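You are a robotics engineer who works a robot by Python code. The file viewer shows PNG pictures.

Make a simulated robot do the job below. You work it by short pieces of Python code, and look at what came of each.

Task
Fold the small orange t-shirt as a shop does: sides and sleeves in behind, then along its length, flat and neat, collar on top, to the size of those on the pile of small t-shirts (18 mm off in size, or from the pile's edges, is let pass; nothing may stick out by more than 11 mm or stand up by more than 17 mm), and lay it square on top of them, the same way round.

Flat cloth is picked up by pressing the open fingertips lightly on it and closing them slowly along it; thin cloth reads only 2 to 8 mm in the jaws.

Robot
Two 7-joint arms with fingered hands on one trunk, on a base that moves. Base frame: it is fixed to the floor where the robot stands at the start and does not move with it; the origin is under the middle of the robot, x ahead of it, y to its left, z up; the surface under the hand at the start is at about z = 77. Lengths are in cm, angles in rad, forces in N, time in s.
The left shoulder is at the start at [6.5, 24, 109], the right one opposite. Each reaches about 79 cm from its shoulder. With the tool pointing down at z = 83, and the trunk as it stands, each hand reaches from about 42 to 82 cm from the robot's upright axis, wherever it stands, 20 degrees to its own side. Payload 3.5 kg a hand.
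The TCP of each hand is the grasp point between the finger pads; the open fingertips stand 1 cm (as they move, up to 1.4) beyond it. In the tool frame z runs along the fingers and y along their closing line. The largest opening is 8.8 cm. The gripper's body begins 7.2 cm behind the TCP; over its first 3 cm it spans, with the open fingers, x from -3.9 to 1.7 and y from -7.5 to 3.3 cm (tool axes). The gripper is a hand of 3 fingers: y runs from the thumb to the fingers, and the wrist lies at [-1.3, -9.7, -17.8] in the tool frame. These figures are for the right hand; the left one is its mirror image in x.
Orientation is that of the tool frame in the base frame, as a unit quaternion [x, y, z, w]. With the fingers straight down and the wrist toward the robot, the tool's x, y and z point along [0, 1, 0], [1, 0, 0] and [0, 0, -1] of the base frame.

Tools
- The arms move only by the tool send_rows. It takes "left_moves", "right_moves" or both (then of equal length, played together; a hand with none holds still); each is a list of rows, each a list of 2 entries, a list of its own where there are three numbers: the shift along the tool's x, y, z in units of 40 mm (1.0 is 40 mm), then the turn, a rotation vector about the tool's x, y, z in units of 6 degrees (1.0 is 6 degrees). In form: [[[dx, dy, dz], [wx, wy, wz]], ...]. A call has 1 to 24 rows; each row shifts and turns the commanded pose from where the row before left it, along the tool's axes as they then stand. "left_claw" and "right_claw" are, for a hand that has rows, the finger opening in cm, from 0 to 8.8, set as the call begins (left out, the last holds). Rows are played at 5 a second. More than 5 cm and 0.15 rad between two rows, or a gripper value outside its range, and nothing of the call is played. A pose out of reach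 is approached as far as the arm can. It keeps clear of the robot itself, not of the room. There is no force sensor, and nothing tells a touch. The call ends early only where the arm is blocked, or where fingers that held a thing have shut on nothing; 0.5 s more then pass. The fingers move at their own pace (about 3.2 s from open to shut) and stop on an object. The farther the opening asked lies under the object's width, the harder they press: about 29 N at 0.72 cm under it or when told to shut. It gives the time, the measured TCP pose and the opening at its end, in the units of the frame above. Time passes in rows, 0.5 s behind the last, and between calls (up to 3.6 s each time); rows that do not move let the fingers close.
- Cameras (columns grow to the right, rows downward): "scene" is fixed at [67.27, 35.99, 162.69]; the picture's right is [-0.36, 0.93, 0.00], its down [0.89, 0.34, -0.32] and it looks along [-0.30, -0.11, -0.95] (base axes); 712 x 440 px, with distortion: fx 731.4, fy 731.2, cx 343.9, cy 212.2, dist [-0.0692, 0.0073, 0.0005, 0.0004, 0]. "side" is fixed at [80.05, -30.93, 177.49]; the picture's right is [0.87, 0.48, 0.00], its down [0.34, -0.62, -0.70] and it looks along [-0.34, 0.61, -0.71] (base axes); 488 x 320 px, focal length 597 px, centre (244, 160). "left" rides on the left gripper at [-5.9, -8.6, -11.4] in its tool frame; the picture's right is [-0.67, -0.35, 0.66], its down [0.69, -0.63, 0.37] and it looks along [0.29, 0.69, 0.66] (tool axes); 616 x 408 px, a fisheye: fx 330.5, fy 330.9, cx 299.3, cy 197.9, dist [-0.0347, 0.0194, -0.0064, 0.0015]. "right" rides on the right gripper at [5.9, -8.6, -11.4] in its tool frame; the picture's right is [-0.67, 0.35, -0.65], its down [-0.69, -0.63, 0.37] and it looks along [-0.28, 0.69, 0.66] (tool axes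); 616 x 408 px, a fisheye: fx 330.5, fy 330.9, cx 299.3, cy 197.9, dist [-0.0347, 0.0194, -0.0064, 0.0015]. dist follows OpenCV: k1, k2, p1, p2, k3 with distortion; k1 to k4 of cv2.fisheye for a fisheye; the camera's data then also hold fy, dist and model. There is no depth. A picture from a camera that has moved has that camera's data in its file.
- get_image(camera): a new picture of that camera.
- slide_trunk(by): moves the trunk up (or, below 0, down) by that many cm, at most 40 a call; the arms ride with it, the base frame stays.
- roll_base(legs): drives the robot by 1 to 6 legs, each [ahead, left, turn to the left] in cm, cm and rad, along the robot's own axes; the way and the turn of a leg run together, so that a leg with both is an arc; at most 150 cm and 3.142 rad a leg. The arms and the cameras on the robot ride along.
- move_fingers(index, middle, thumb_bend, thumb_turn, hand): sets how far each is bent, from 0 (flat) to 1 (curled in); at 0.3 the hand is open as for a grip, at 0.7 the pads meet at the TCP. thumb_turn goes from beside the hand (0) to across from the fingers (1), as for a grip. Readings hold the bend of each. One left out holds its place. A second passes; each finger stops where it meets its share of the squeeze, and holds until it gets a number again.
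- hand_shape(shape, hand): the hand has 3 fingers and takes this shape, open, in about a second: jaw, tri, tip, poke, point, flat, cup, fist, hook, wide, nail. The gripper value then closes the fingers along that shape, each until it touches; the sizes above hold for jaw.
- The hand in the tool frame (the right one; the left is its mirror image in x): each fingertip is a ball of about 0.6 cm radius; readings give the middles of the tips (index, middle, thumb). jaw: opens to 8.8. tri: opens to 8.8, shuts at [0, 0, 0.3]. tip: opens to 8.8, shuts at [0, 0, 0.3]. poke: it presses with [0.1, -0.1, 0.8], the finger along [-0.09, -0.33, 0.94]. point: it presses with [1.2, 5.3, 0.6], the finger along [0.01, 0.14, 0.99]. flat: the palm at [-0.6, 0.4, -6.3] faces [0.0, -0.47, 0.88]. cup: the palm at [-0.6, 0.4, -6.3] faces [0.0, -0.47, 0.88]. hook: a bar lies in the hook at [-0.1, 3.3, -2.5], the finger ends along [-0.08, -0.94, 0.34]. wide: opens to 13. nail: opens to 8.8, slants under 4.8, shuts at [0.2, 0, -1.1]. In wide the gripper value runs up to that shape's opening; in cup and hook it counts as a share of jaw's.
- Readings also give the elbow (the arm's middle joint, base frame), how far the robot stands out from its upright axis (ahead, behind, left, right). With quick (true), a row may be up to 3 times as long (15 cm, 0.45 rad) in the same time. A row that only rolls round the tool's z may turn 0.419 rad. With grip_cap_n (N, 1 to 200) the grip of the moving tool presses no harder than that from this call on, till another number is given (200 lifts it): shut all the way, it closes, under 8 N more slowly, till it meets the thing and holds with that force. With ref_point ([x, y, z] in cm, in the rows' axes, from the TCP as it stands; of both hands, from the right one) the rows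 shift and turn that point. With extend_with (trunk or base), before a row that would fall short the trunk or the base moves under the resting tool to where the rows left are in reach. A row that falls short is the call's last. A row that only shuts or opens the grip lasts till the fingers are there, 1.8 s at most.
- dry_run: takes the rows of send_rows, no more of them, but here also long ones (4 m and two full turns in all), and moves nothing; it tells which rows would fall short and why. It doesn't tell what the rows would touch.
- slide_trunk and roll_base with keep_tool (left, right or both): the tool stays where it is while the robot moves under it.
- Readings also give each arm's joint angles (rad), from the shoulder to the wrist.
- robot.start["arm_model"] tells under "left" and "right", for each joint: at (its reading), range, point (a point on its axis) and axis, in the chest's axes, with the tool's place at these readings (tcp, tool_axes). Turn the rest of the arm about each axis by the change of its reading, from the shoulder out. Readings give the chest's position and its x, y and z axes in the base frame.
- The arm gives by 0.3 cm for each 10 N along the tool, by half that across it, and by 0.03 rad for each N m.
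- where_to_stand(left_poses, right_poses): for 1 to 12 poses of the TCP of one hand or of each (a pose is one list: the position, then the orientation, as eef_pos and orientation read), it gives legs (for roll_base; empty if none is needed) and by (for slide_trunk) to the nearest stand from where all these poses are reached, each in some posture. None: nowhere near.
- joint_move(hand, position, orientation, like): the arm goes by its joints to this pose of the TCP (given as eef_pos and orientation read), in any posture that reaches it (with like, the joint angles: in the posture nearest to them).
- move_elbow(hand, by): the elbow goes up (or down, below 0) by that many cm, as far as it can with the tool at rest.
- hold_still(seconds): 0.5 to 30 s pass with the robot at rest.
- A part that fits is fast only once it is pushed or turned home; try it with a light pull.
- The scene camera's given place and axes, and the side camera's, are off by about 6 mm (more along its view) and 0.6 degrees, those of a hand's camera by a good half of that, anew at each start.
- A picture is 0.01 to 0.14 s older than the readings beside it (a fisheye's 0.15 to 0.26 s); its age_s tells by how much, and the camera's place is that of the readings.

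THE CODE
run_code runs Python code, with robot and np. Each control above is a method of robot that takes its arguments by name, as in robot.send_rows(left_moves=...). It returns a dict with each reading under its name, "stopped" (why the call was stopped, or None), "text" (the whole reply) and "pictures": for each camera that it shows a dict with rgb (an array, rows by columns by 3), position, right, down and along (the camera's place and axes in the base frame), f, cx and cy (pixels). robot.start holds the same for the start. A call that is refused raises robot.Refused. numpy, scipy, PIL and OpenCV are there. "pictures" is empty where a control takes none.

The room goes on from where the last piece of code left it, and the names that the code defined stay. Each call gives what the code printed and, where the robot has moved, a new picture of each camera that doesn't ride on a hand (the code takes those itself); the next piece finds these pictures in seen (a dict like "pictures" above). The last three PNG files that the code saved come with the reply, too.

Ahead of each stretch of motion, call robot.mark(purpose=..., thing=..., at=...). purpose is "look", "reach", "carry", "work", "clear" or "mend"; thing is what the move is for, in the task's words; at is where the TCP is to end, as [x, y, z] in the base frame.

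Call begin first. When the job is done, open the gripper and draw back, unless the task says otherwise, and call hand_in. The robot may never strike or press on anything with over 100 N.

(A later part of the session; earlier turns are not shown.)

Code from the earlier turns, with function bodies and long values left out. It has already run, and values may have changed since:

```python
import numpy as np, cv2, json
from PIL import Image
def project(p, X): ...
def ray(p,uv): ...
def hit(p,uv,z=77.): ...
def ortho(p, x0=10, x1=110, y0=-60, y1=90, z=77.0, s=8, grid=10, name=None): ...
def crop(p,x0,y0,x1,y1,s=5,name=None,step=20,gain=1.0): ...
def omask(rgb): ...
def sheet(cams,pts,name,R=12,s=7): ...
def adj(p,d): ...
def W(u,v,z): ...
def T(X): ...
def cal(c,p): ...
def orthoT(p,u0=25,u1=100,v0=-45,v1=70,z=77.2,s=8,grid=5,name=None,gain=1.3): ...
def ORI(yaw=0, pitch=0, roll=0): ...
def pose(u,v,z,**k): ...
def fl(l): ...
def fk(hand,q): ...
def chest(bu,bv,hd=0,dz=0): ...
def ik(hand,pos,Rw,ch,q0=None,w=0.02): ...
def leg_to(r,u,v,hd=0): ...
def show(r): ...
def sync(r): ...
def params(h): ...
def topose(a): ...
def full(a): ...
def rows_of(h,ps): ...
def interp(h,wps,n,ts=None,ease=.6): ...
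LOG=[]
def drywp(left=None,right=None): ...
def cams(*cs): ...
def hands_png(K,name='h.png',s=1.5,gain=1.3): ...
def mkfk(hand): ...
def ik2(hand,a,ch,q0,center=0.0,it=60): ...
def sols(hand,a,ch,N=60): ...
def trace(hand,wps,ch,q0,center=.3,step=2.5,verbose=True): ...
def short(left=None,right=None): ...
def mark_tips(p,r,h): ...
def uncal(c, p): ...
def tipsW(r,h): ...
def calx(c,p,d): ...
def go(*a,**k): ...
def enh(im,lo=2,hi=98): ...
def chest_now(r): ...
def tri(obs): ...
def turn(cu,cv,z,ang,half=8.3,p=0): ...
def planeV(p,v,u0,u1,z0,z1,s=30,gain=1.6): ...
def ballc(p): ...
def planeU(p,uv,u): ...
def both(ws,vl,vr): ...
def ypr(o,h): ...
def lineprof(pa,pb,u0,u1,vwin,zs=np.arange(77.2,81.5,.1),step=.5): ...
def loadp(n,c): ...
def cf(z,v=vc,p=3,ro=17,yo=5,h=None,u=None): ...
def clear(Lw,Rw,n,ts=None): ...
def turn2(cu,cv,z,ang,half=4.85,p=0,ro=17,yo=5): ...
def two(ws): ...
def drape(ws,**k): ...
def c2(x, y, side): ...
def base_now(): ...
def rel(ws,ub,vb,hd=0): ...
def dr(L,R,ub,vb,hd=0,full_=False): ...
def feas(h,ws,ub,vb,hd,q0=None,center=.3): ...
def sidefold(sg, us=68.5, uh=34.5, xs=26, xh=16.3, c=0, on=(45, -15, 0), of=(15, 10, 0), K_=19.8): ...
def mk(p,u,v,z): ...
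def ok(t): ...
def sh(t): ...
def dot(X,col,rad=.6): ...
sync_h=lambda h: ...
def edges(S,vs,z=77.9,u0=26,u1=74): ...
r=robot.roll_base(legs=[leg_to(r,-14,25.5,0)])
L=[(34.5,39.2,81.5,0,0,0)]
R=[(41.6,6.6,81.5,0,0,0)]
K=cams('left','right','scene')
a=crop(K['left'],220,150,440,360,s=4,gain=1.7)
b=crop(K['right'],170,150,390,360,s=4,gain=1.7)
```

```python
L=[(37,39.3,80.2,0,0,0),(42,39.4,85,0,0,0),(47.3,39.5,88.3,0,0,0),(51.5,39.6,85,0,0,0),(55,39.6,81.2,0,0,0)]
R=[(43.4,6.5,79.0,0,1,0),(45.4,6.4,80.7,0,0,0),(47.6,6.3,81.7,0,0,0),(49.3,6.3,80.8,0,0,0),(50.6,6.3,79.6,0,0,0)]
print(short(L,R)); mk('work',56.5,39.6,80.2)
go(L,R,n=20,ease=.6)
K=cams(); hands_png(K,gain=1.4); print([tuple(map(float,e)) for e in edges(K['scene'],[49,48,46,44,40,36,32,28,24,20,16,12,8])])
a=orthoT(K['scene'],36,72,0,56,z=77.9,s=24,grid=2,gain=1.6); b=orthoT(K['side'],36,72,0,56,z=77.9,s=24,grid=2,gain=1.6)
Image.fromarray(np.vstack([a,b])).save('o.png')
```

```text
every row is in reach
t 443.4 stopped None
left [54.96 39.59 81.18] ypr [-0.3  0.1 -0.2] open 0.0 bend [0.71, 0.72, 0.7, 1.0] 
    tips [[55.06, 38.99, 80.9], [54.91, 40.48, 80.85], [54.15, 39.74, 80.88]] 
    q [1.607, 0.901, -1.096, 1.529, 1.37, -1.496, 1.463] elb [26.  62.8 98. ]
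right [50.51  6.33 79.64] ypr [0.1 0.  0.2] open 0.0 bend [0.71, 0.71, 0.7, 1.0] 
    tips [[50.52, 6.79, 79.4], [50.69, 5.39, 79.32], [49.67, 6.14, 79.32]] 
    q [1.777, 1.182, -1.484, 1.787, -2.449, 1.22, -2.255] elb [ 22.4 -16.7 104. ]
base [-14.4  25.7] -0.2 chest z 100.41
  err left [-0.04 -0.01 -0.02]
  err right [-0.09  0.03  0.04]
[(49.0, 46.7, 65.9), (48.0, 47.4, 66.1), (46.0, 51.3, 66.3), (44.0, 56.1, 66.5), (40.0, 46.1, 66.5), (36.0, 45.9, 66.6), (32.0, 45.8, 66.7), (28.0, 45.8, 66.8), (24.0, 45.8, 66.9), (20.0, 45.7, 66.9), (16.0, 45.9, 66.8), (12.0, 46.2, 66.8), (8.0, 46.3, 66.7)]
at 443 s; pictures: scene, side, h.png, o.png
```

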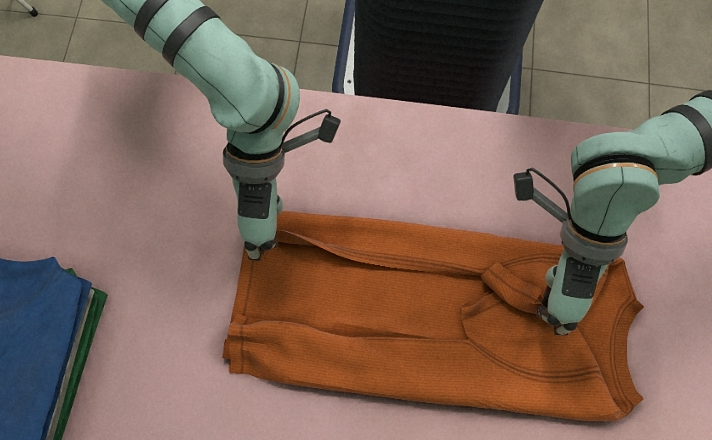

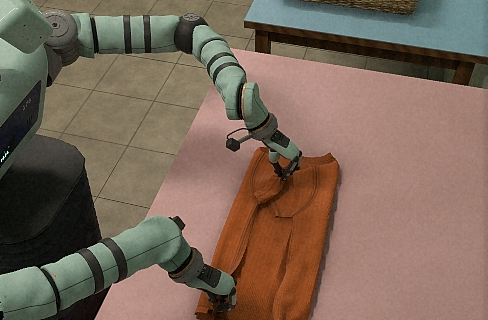

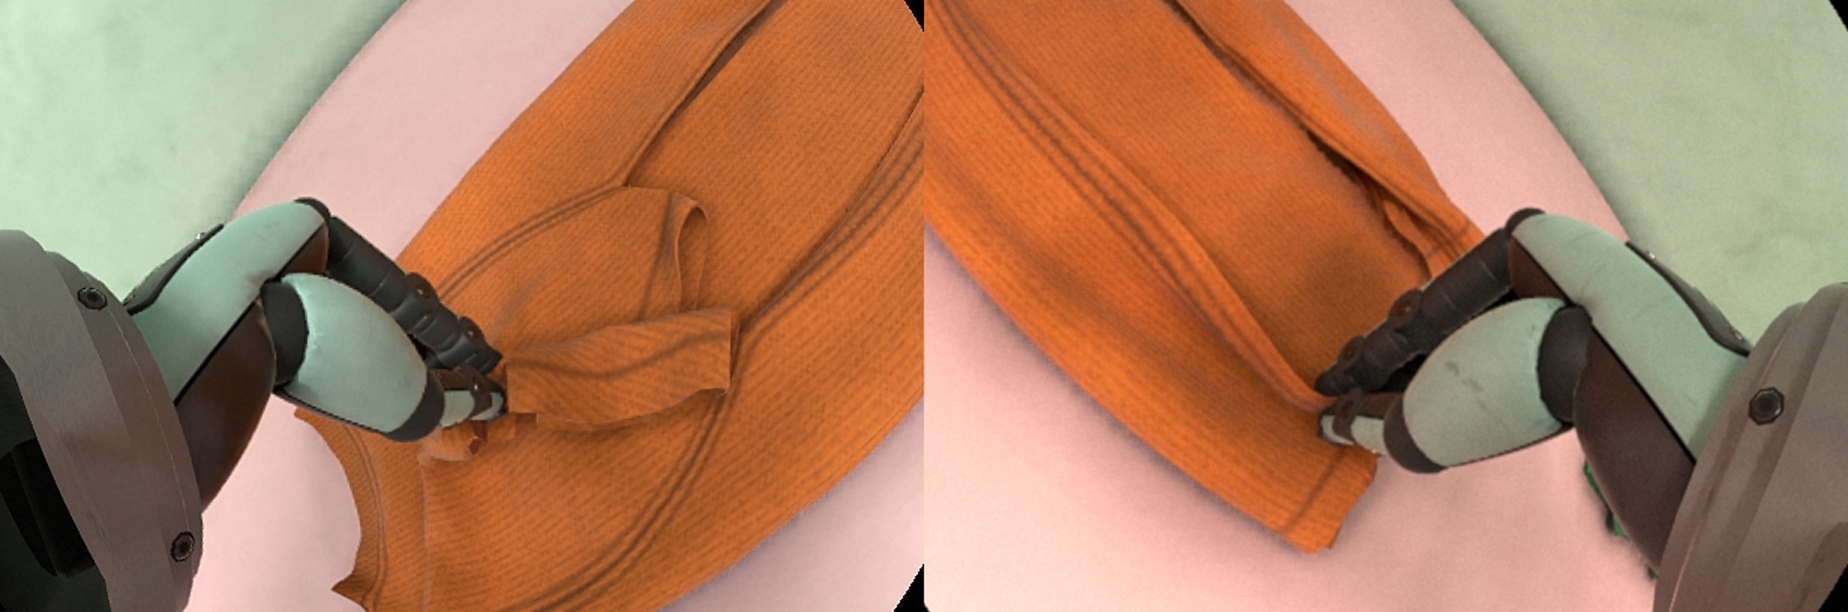

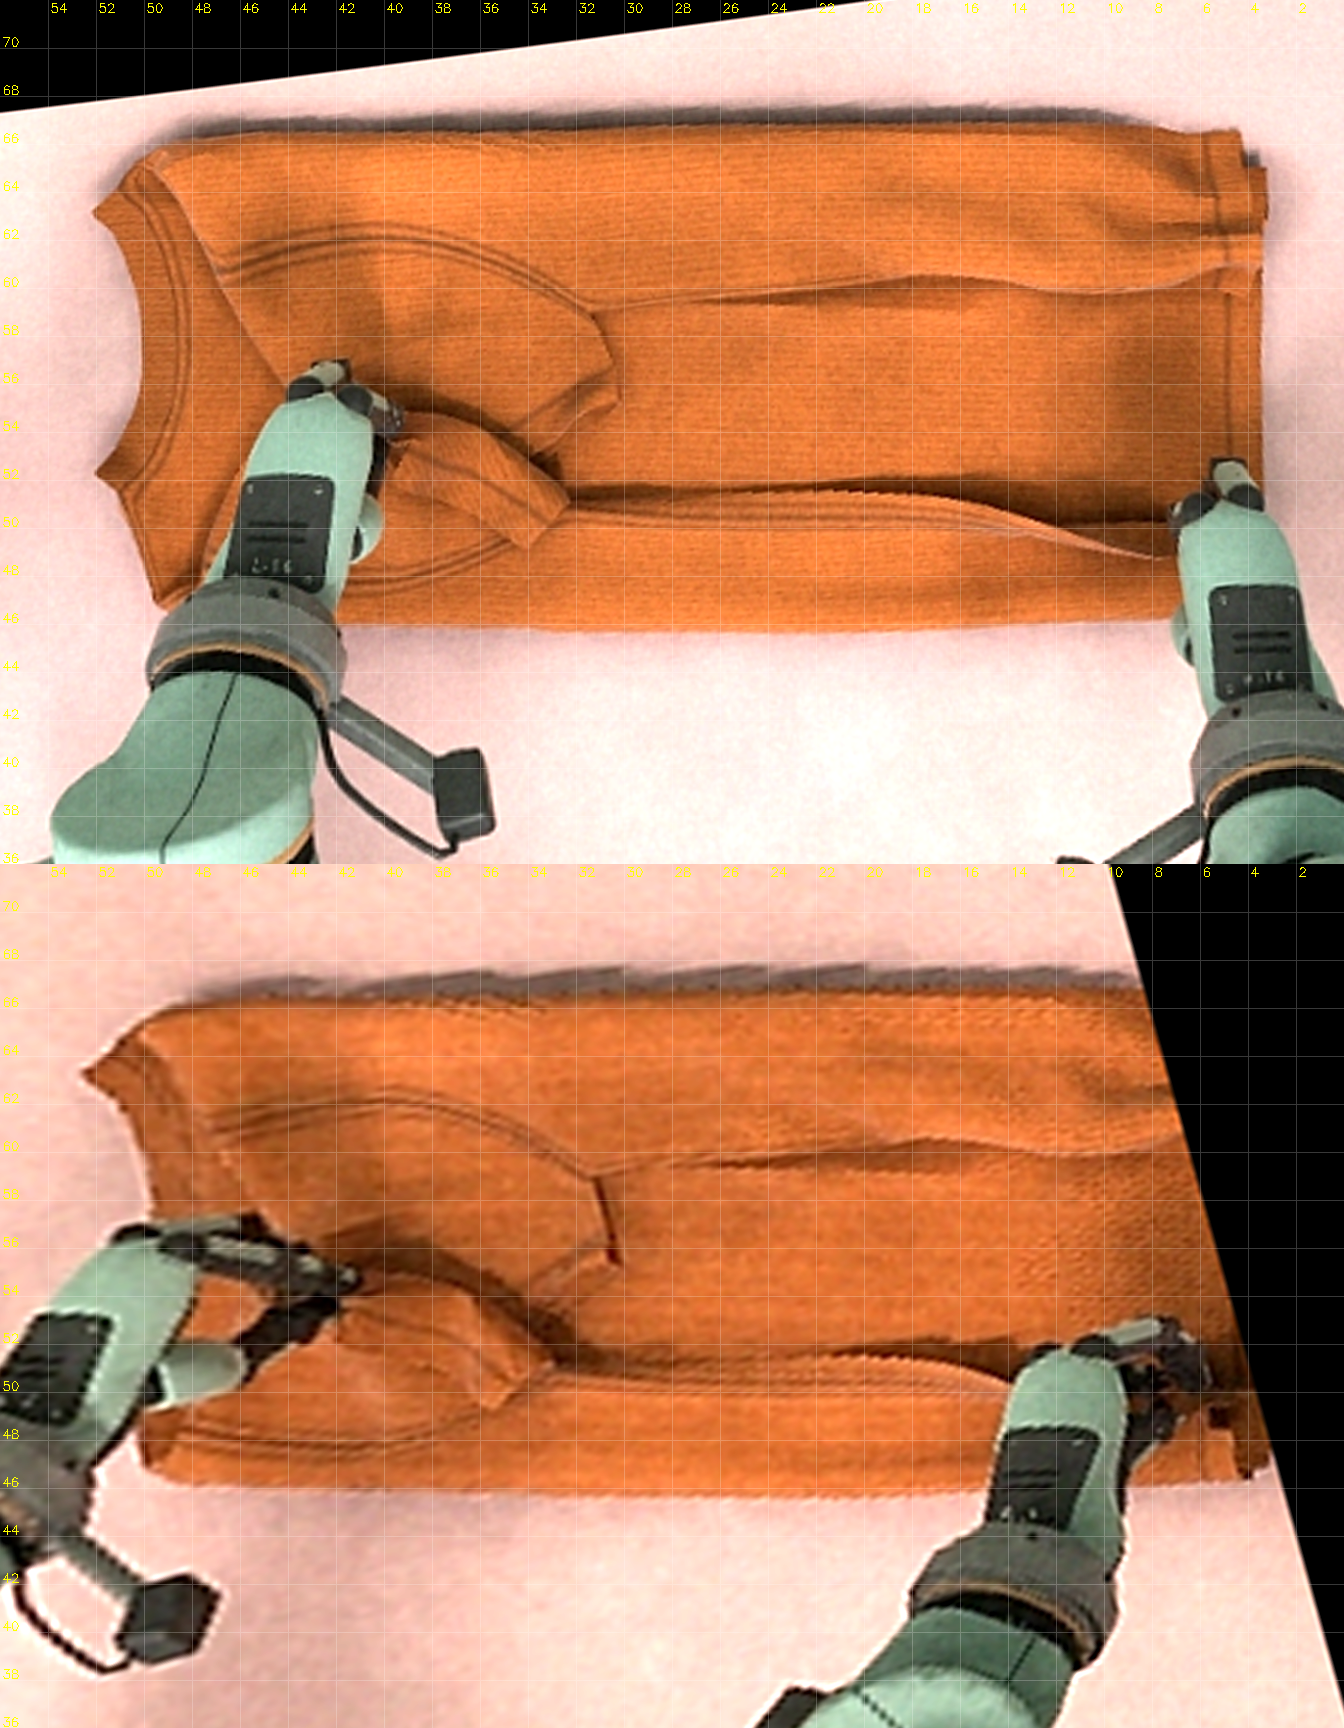

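```python
go([(58.7,39.7,80.5,0,0,0)],[(54.2,6.1,79.5,0,0,0)],n=8,ease=.8)
K=cams(); hands_png(K,gain=1.4); print([tuple(map(float,e)) for e in edges(K['scene'],[49,48,46,44,40,36,32,28,24,20,16,12,8])])
a=orthoT(K['scene'],40,70,0,56,z=77.9,s=24,grid=2,gain=1.6); b=orthoT(K['side'],40,70,0,56,z=77.9,s=24,grid=2,gain=1.6)
Image.fromarray(np.vstack([a,b])).save('o.png')
```

```text
t 445.4 stopped None
left [58.75 39.66 80.52] ypr [-0.3  0.1 -0.2] open 0.0 bend [0.71, 0.72, 0.7, 1.0] 
    tips [[58.85, 39.06, 80.24], [58.7, 40.55, 80.19], [57.94, 39.8, 80.22]] 
    q [1.625, 0.806, -1.086, 1.307, 1.347, -1.415, 1.311] elb [27.1 60.1 97.4]
right [54.19  6.13 79.51] ypr [0.1 0.  0.2] open 0.0 bend [0.71, 0.71, 0.7, 1.0] 
    tips [[54.2, 6.59, 79.27], [54.36, 5.19, 79.19], [53.35, 5.94, 79.19]] 
    q [1.777, 1.105, -1.475, 1.606, -2.377, 1.168, -2.351] elb [ 23.8 -15.  103.3]
base [-14.4  25.7] -0.2 chest z 100.4
  err left [ 0.05 -0.04  0.02]
  err right [-0.01  0.03  0.01]
[(49.0, 51.2, 65.9), (48.0, 51.9, 66.1), (46.0, 55.5, 66.4), (44.0, 59.8, 66.5), (40.0, 47.7, 66.6), (36.0, 47.7, 66.6), (32.0, 47.7, 66.7), (28.0, 47.8, 66.8), (24.0, 47.9, 66.9), (20.0, 47.9, 66.9), (16.0, 47.9, 66.8), (12.0, 48.0, 66.8), (8.0, 47.9, 66.7)]
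at 446 s; pictures: scene, side, h.png, o.png
```

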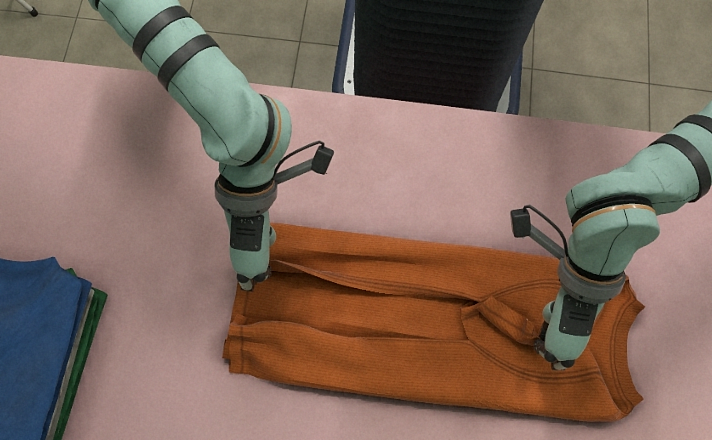

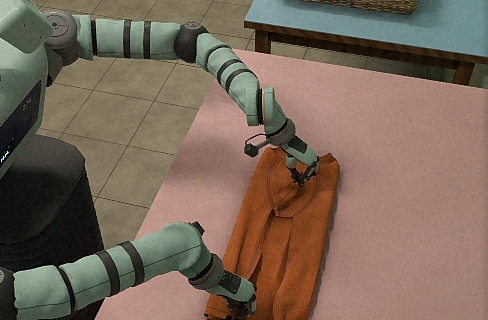

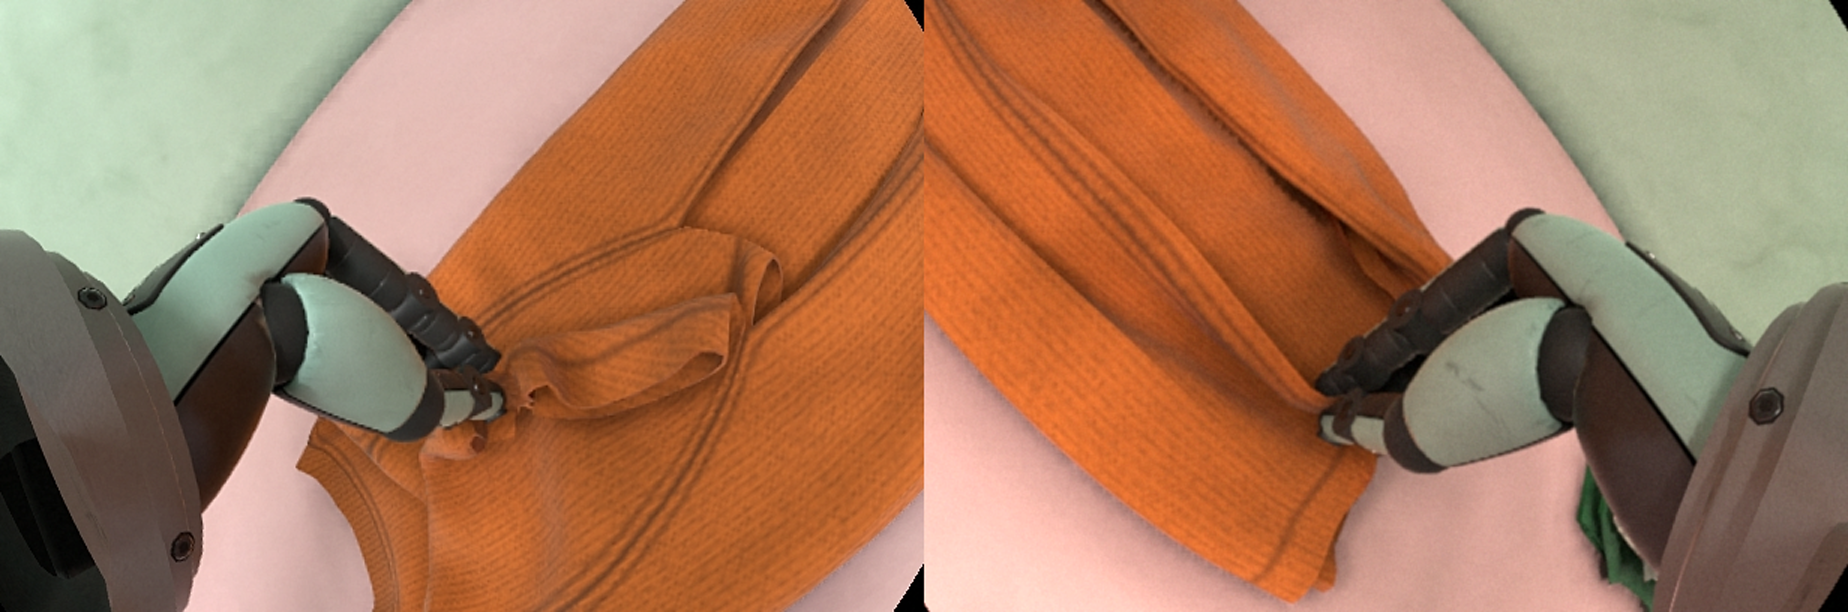

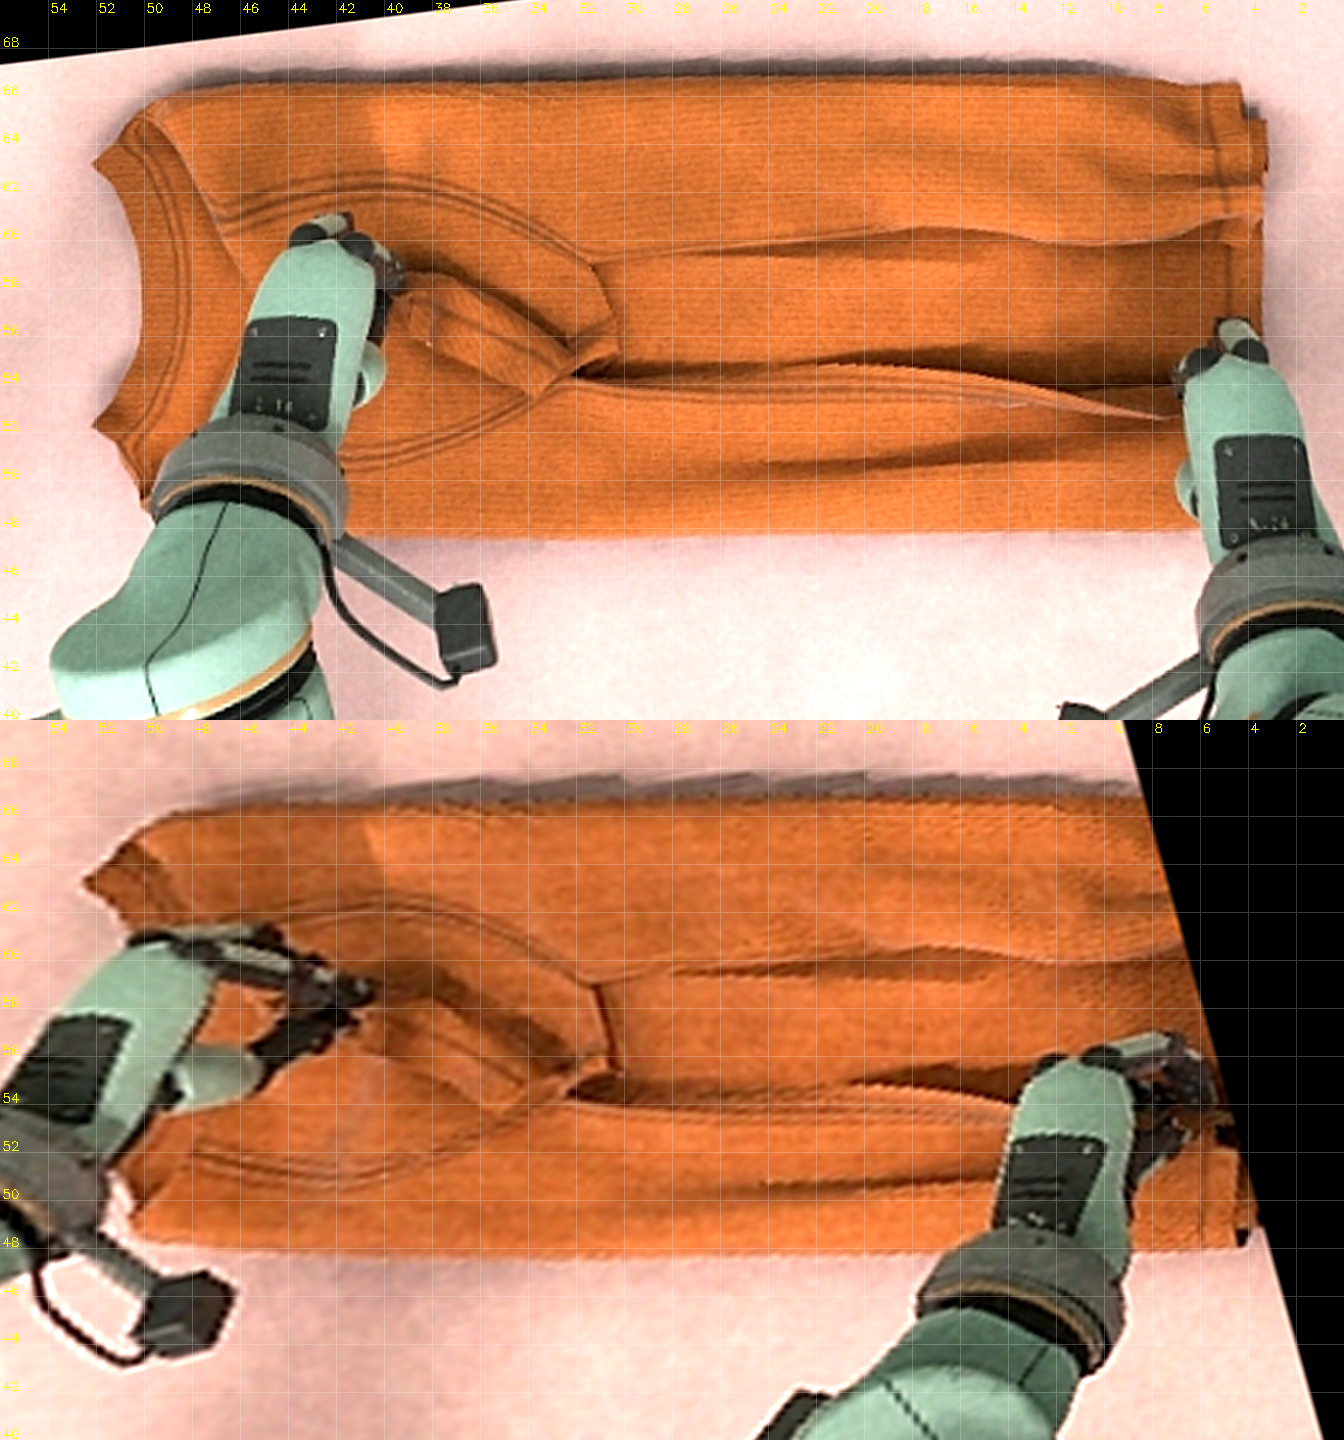

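```python
L=[(60.2,39.6,80.35,0,10,0),(63.5,39.4,80.15,0,12,0),(66.8,39.3,80.3,0,14,0)]; R=[(55.7,6.1,79.8,0,13,0),(57.8,6.1,79.75,0,16,0),(59.6,6.1,79.9,0,17,0)]
print(short(L,R)); mk('work',66.8,39.3,80.3)
go(L,R,n=15,ease=0,ts=[0,.38,.7,1],left_claw=3.0,right_claw=3.0)
K=cams(); hands_png(K,gain=1.4); print([tuple(map(float,e)) for e in edges(K['scene'],[49,48,46,44,40,36,32,28,24,20,16,12,8])])
a=orthoT(K['scene'],40,70,0,56,z=77.9,s=24,grid=2,gain=1.6); b=orthoT(K['side'],40,70,0,56,z=77.9,s=24,grid=2,gain=1.6)
Image.fromarray(np.vstack([a,b])).save('o.png')
```

```text
every row is in reach
t 449.4 stopped None
left [66.82 39.27 80.3 ] ypr [-0.3 14.1 -0.2] open 3.22 bend [0.56, 0.57, 0.55, 1.0] 
    tips [[68.89, 38.74, 80.59], [68.96, 40.17, 80.55], [64.69, 39.25, 79.67]] 
    q [1.632, 0.656, -1.084, 0.995, 1.012, -1.059, 1.166] elb [28.2 56.  96. ]
right [59.56  6.05 79.91] ypr [ 0.  16.7  0.1] open 3.16 bend [0.56, 0.56, 0.55, 1.0] 
    tips [[61.59, 6.62, 80.19], [61.64, 5.13, 80.28], [57.43, 6.03, 79.06]] 
    q [1.696, 1.059, -1.443, 1.553, -2.735, 1.011, -2.089] elb [ 24.3 -14.5 101. ]
base [-14.4  25.7] -0.2 chest z 100.4
  err left [ 0.02 -0.03  0.  ]
  err right [-0.04 -0.05  0.01]
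Traceback (most recent call last):
  File "code195", line 4, in <module>
    K=cams(); hands_png(K,gain=1.4); print([tuple(map(float,e)) for e in edges(K['scene'],[49,48,46,44,40,36,32,28,24,20,16,12,8])])
                                            ~~~~~^^^^^^^^^^^^^^
TypeError: float() argument must be a string or a real number, not 'NoneType'
at 449 s; pictures: scene, side, h.png
```

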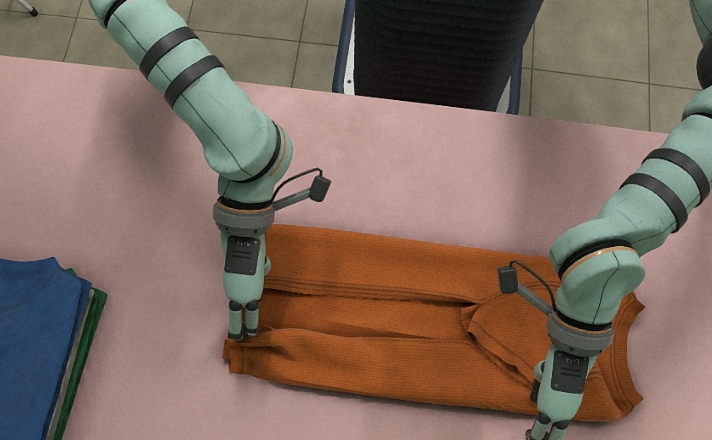

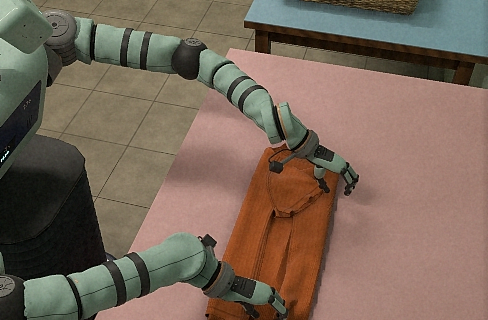

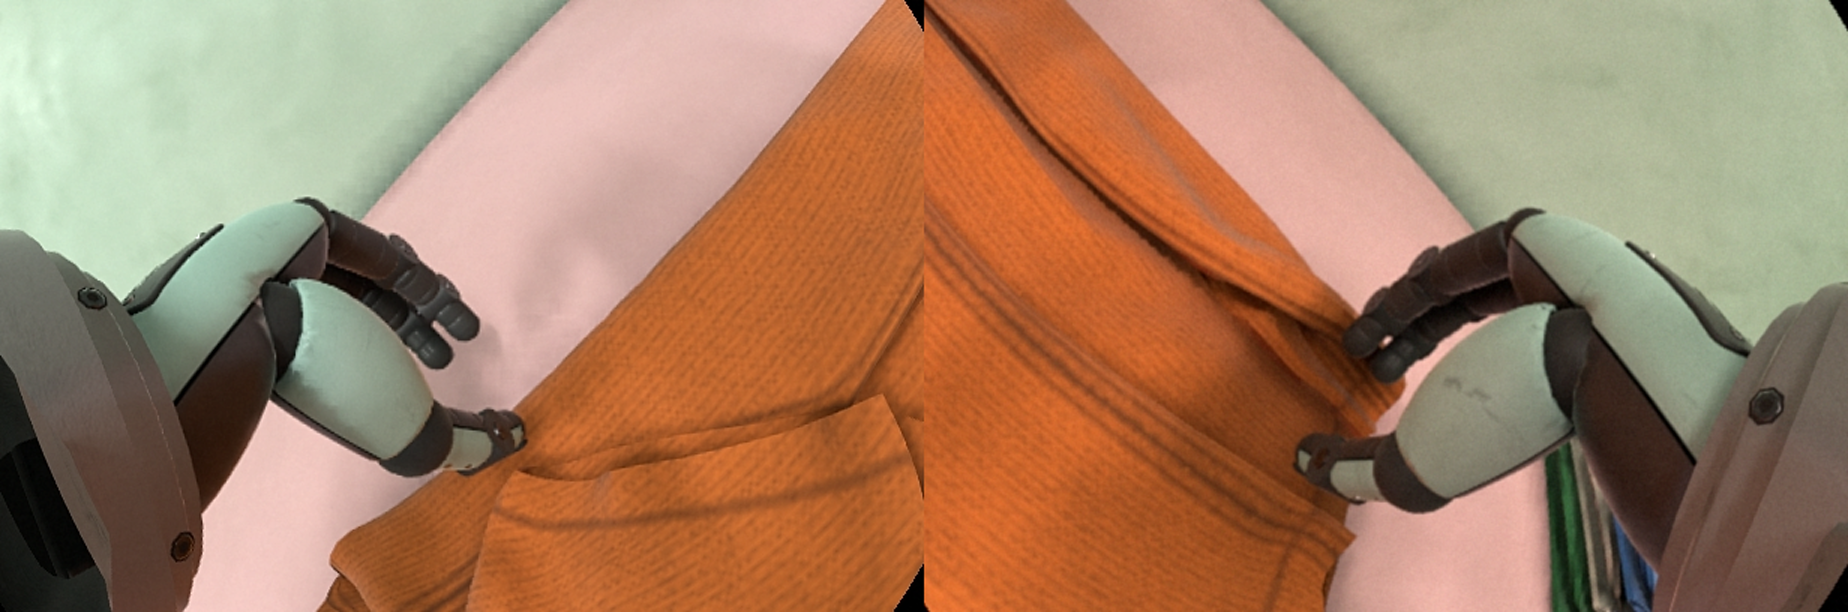

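```python
mk('clear',42,42,92)
go([(67.3,39.3,83.5,0,12,0),(58,40,90,-10,4,0),(42,41,92,-35,0,0)],[(60,6,83,0,14,0),(52,8,90,-10,4,0),(36,13,92,-25,0,0)],n=14,ease=.8,ts=[0,.15,.5,1],left_claw=4.2,right_claw=4.2)
K=cams(); KS=K
def E(S,vs,z=77.9): return [(v,None if a is None else float(a),None if b is None else float(b)) for v,a,b in edges(S,vs,z)]
print(E(K['scene'],[50,49,48,46,44,40,36,32,28,24,20,16,12,8,5]))
a=orthoT(K['scene'],42,70,0,56,z=77.9,s=26,grid=2,gain=1.6); b=orthoT(K['side'],42,70,0,56,z=77.9,s=26,grid=2,gain=1.6)
Image.fromarray(np.vstack([a,b])).save('o.png'); hands_png(K,gain=1.4)
```

```text
t 453.3 stopped None
left [42.02 41.05 91.94] ypr [-35.1   0.1  -0.3] open 4.16 bend [0.51, 0.52, 0.52, 1.0] 
    tips [[43.96, 39.13, 91.63], [44.69, 40.17, 91.63], [39.7, 42.69, 91.66]] 
    q [1.597, 1.285, -0.869, 2.0, 1.854, -1.45, 0.937] elb [ 19.5  71.3 103.2]
right [36.01 13.02 92.04] ypr [-24.9  -0.2  -0. ] open 4.12 bend [0.51, 0.51, 0.52, 1.0] 
    tips [[38.68, 12.31, 91.7], [38.11, 11.05, 91.71], [33.43, 14.23, 91.83]] 
    q [2.244, 1.117, -1.517, 2.217, -2.447, 2.023, -1.822] elb [ 22.2 -12.2 114.3]
base [-14.4  25.7] -0.2 chest z 100.44
  err left [ 0.02  0.05 -0.06]
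  err right [0.01 0.02 0.04]
[(50, 48.9, 65.4), (49, 48.4, 65.9), (48, 48.4, 66.1), (46, 48.1, 66.4), (44, 48.0, 66.5), (40, 47.8, 66.6), (36, 47.8, 66.6), (32, 47.8, 66.7), (28, 47.9, 66.8), (24, 47.9, 66.9), (20, 47.8, 66.8), (16, 47.8, 67.0), (12, 47.9, 66.8), (8, 48.0, 66.7), (5, 48.4, 66.5)]
at 453 s; pictures: scene, side, o.png, h.png
```

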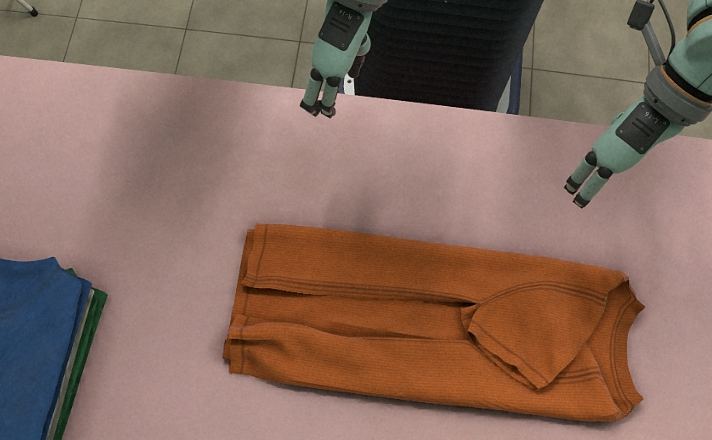

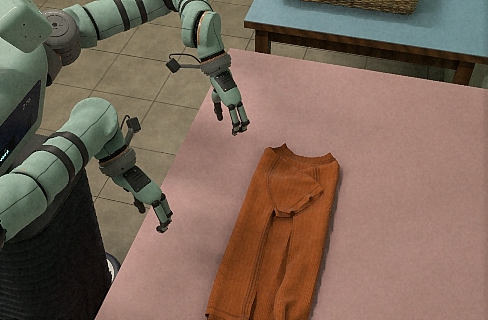

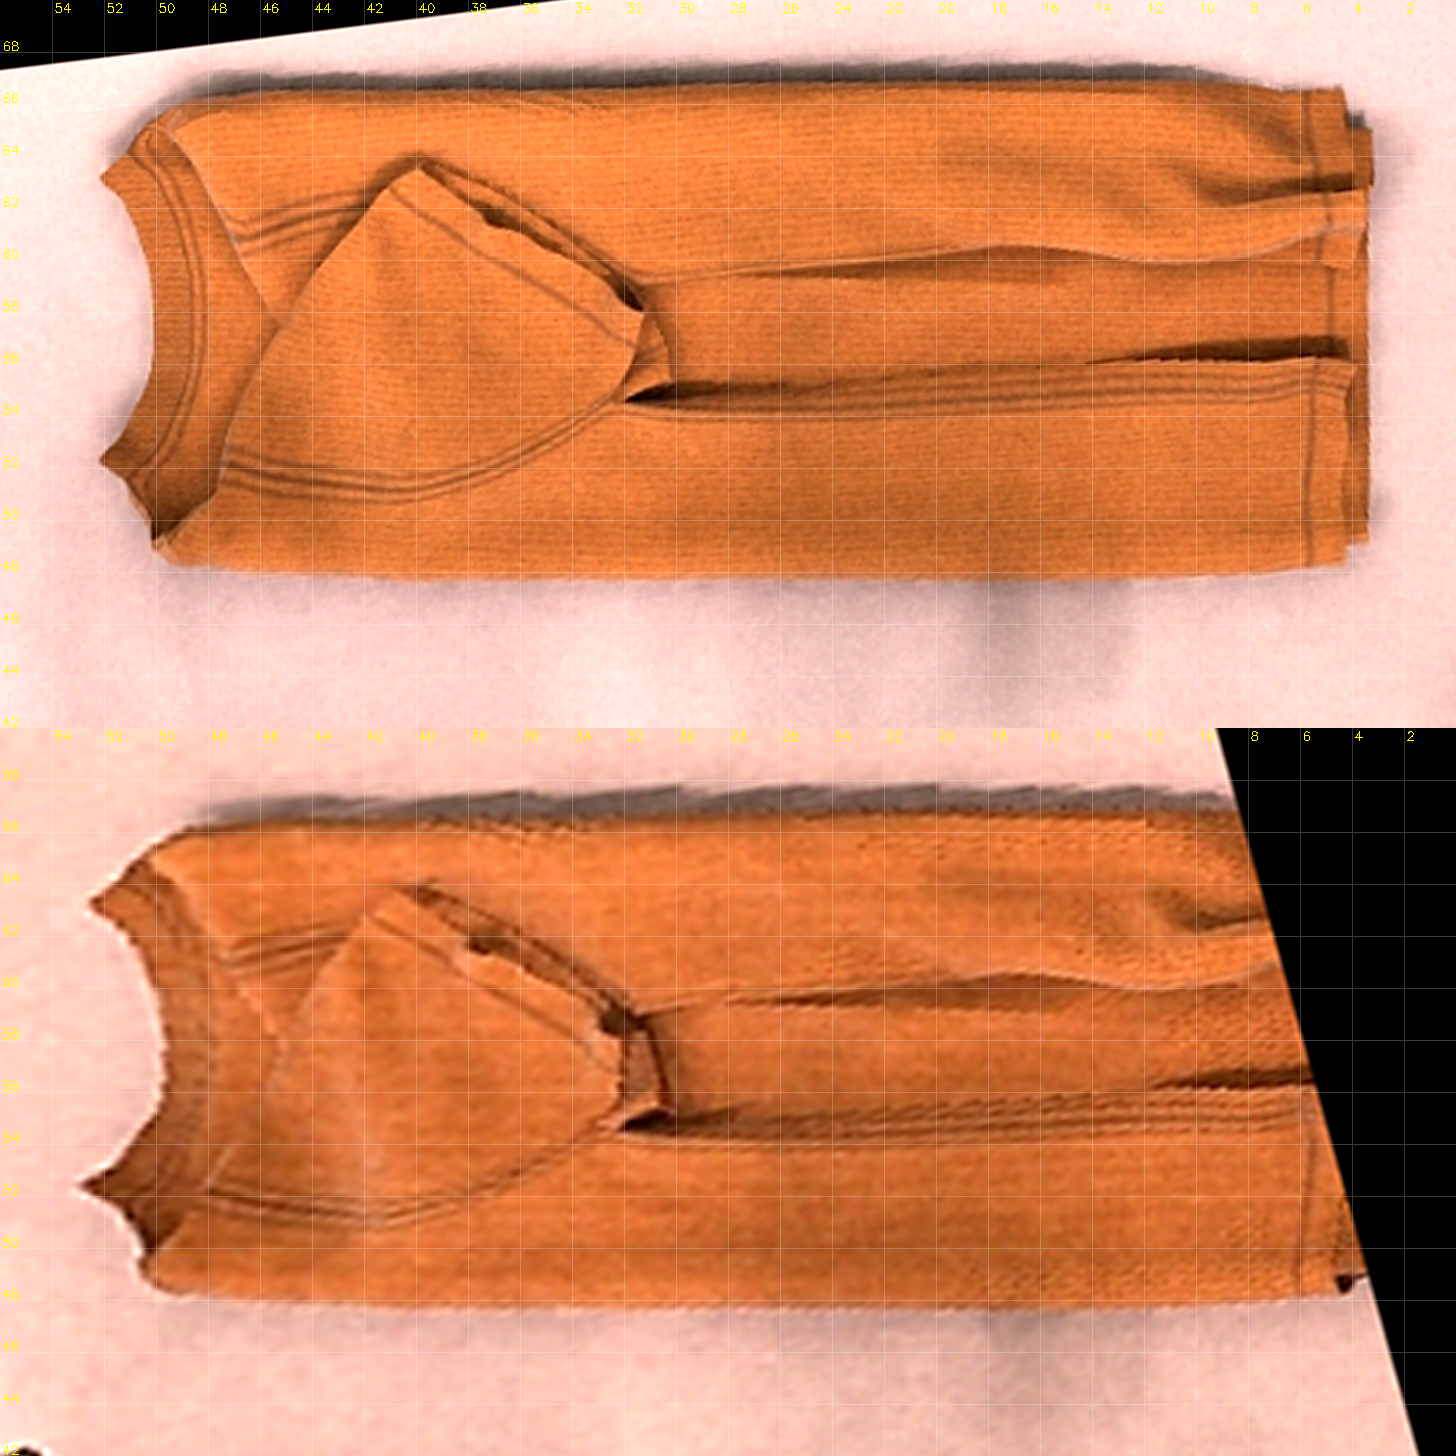

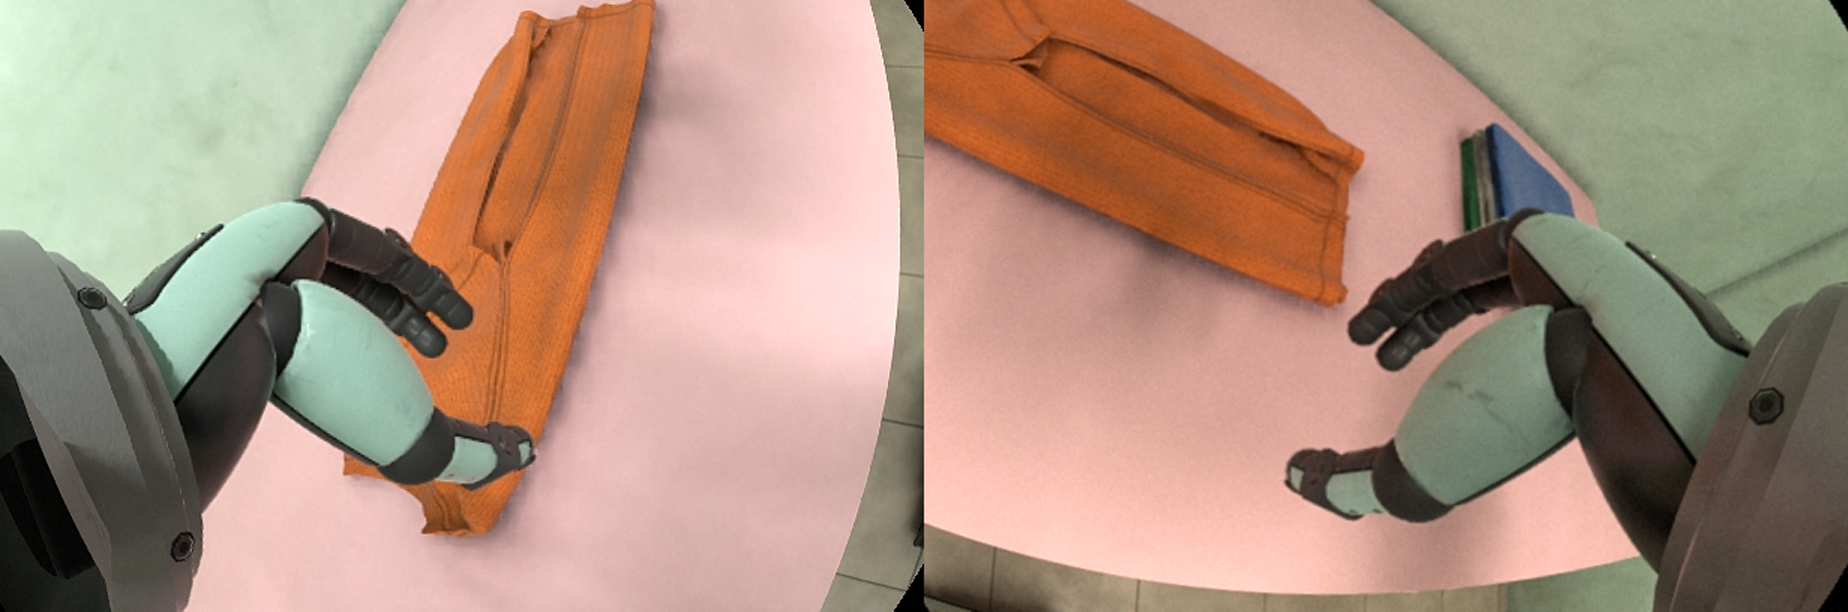

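```python
def F5(ws,uf=64.5,un=49.9): return [(uf,v,z,-90,p,0) for v,z,p in ws],[(un,v,z,-90,p,0) for v,z,p in ws]
for vb in(38,40,42,44):
    L,R=F5([(46.5,86,0),(46.5,78.3,0),(44.5,78.3,0),(27.3,95,0),(20,88,0),(11,80.3,0)])
    t=dr([(62,vb+14,90,-60,0,0)]+L,[(50,vb-6,90,-55,0,0)]+R,3.5,vb); print(vb,sh(t))
for vb in(16,19,22):
    L,R=F5([(27.3,95,0),(11,80.3,0),(2,80.5,10)])
    t=dr([(62,vb+14,94,-60,0,0)]+L,[(50,vb-6,94,-55,0,0)]+R,3.5,vb); print(vb,sh(t))
```

```text
38 left hand : row 7 (row 7:  would meet the robot's body; short by 10.1 cm and 0.0 rad; no clear posture reaches the last pose from here; it does wit | right hand : row 2 (row 2:  would meet the robot's
40 left hand : row 6, 7 (row 6:  would meet the robot's body; short by 1.4 cm and 0.0 rad; no clear posture reaches the last pose from here; it does w
42 left hand : row 6, 7 (row 6:  would meet the robot's body; short by 4.9 cm and 0.0 rad; no clear posture reaches the last pose from here; it does w
44 left hand : row 6, 7 (row 6:  would meet the robot's body; short by 8.7 cm and 0.0 rad; no clear posture reaches the last pose from here; it does w
16 right hand : row 2, 3 (row 2:  would meet the robot's body; short by 3.5 cm and 0.122 rad
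19 right hand : row 2 (row 2:  would meet the robot's body; short by 0.8 cm and 0.035 rad
22 ok
at 453 s; pictures: scene, side
```

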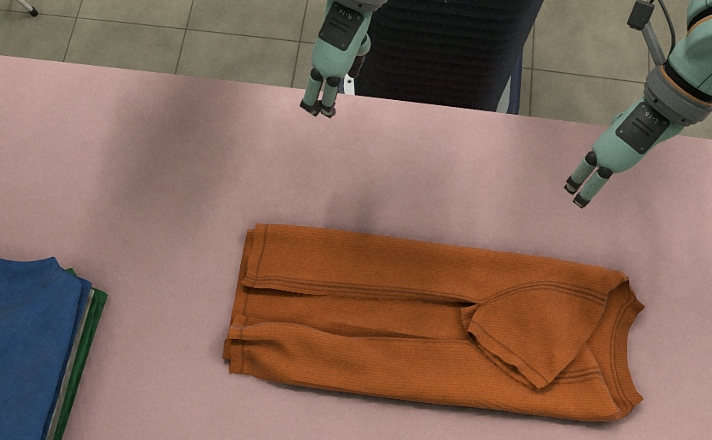

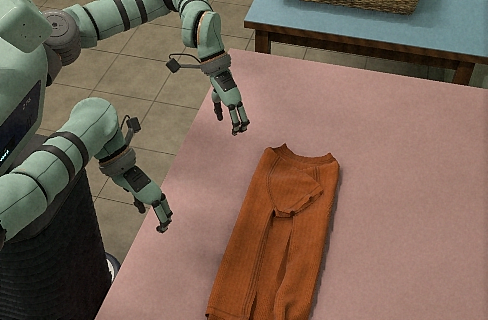

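```python
mk('reach',64.5,46.6,78.4)
r=robot.roll_base(legs=[leg_to(r,3.1,41.5,0)]); LOG.append(r); sync(r); show(r)
L=[(64.6,52,89,-70,0,0),(64.6,46.6,82,-90,0,0)]; R=[(50,38,89,-60,0,0),(49.9,46.4,82,-90,0,0)]
print(sh(short(L+[(64.6,46.6,78.2,-90,0,0)],R+[(49.9,46.4,78.2,-90,0,0)])))
```

```text
t 455.5 stopped None
left [59.37 57.44 91.88] ypr [-34.8   0.1  -0.2] open 4.16 bend [0.51, 0.52, 0.52, 1.0] 
    tips [[61.31, 55.52, 91.57], [62.04, 56.56, 91.57], [57.04, 59.06, 91.59]] 
    q [1.597, 1.286, -0.869, 2.0, 1.852, -1.45, 0.935] elb [ 36.5  87.5 103.2]
right [53.45 29.37 91.98] ypr [-24.7  -0.1  -0.1] open 4.12 bend [0.51, 0.51, 0.52, 1.0] 
    tips [[56.13, 28.67, 91.65], [55.57, 27.41, 91.66], [50.88, 30.57, 91.76]] 
    q [2.244, 1.115, -1.517, 2.217, -2.447, 2.023, -1.822] elb [ 39.7   4.  114.3]
base [ 3.1 41.8] 0.4 chest z 100.42
ok
at 455 s; pictures: scene, side
```

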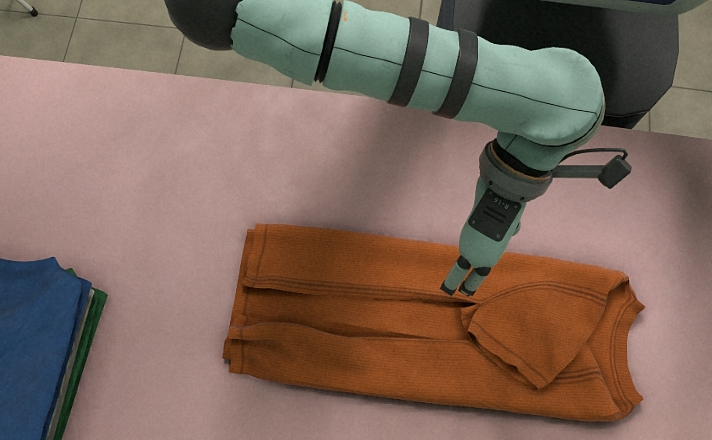

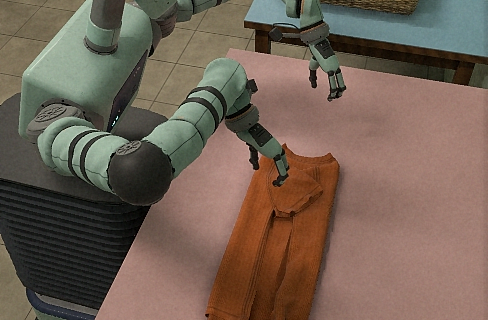

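```python
go(L,R,n=16,ease=.8)
K=cams(); hands_png(K,gain=1.4)
a=orthoT(K['left'],44,70,34,58,z=78.3,s=30,grid=1,gain=1.5); b=orthoT(K['right'],44,70,34,58,z=78.3,s=30,grid=1,gain=1.5)
Image.fromarray(np.hstack([a,b])).save('o.png')
```

```text
t 459.0 stopped None
left [64.56 46.61 82.05] ypr [-90.2  -0.   -0.3] open 4.16 bend [0.51, 0.52, 0.52, 1.0] 
    tips [[64.09, 43.92, 81.73], [65.36, 43.91, 81.73], [64.57, 49.45, 81.77]] 
    q [1.529, 0.709, -0.827, 1.312, 2.169, -1.592, -0.283] elb [44.3 74.7 94.4]
right [49.81 46.47 82.04] ypr [-90.2   0.    0.2] open 4.12 bend [0.51, 0.51, 0.52, 1.0] 
    tips [[50.29, 43.73, 81.71], [48.91, 43.73, 81.72], [49.83, 49.3, 81.82]] 
    q [2.196, 0.236, -1.627, 1.386, -2.236, 2.468, -0.984] elb [ 44.4  28.5 107.8]
base [ 3.1 41.8] 0.4 chest z 100.42
  err left [-0.04  0.01  0.05]
  err right [-0.09  0.07  0.04]
at 459 s; pictures: scene, side, h.png, o.png
```

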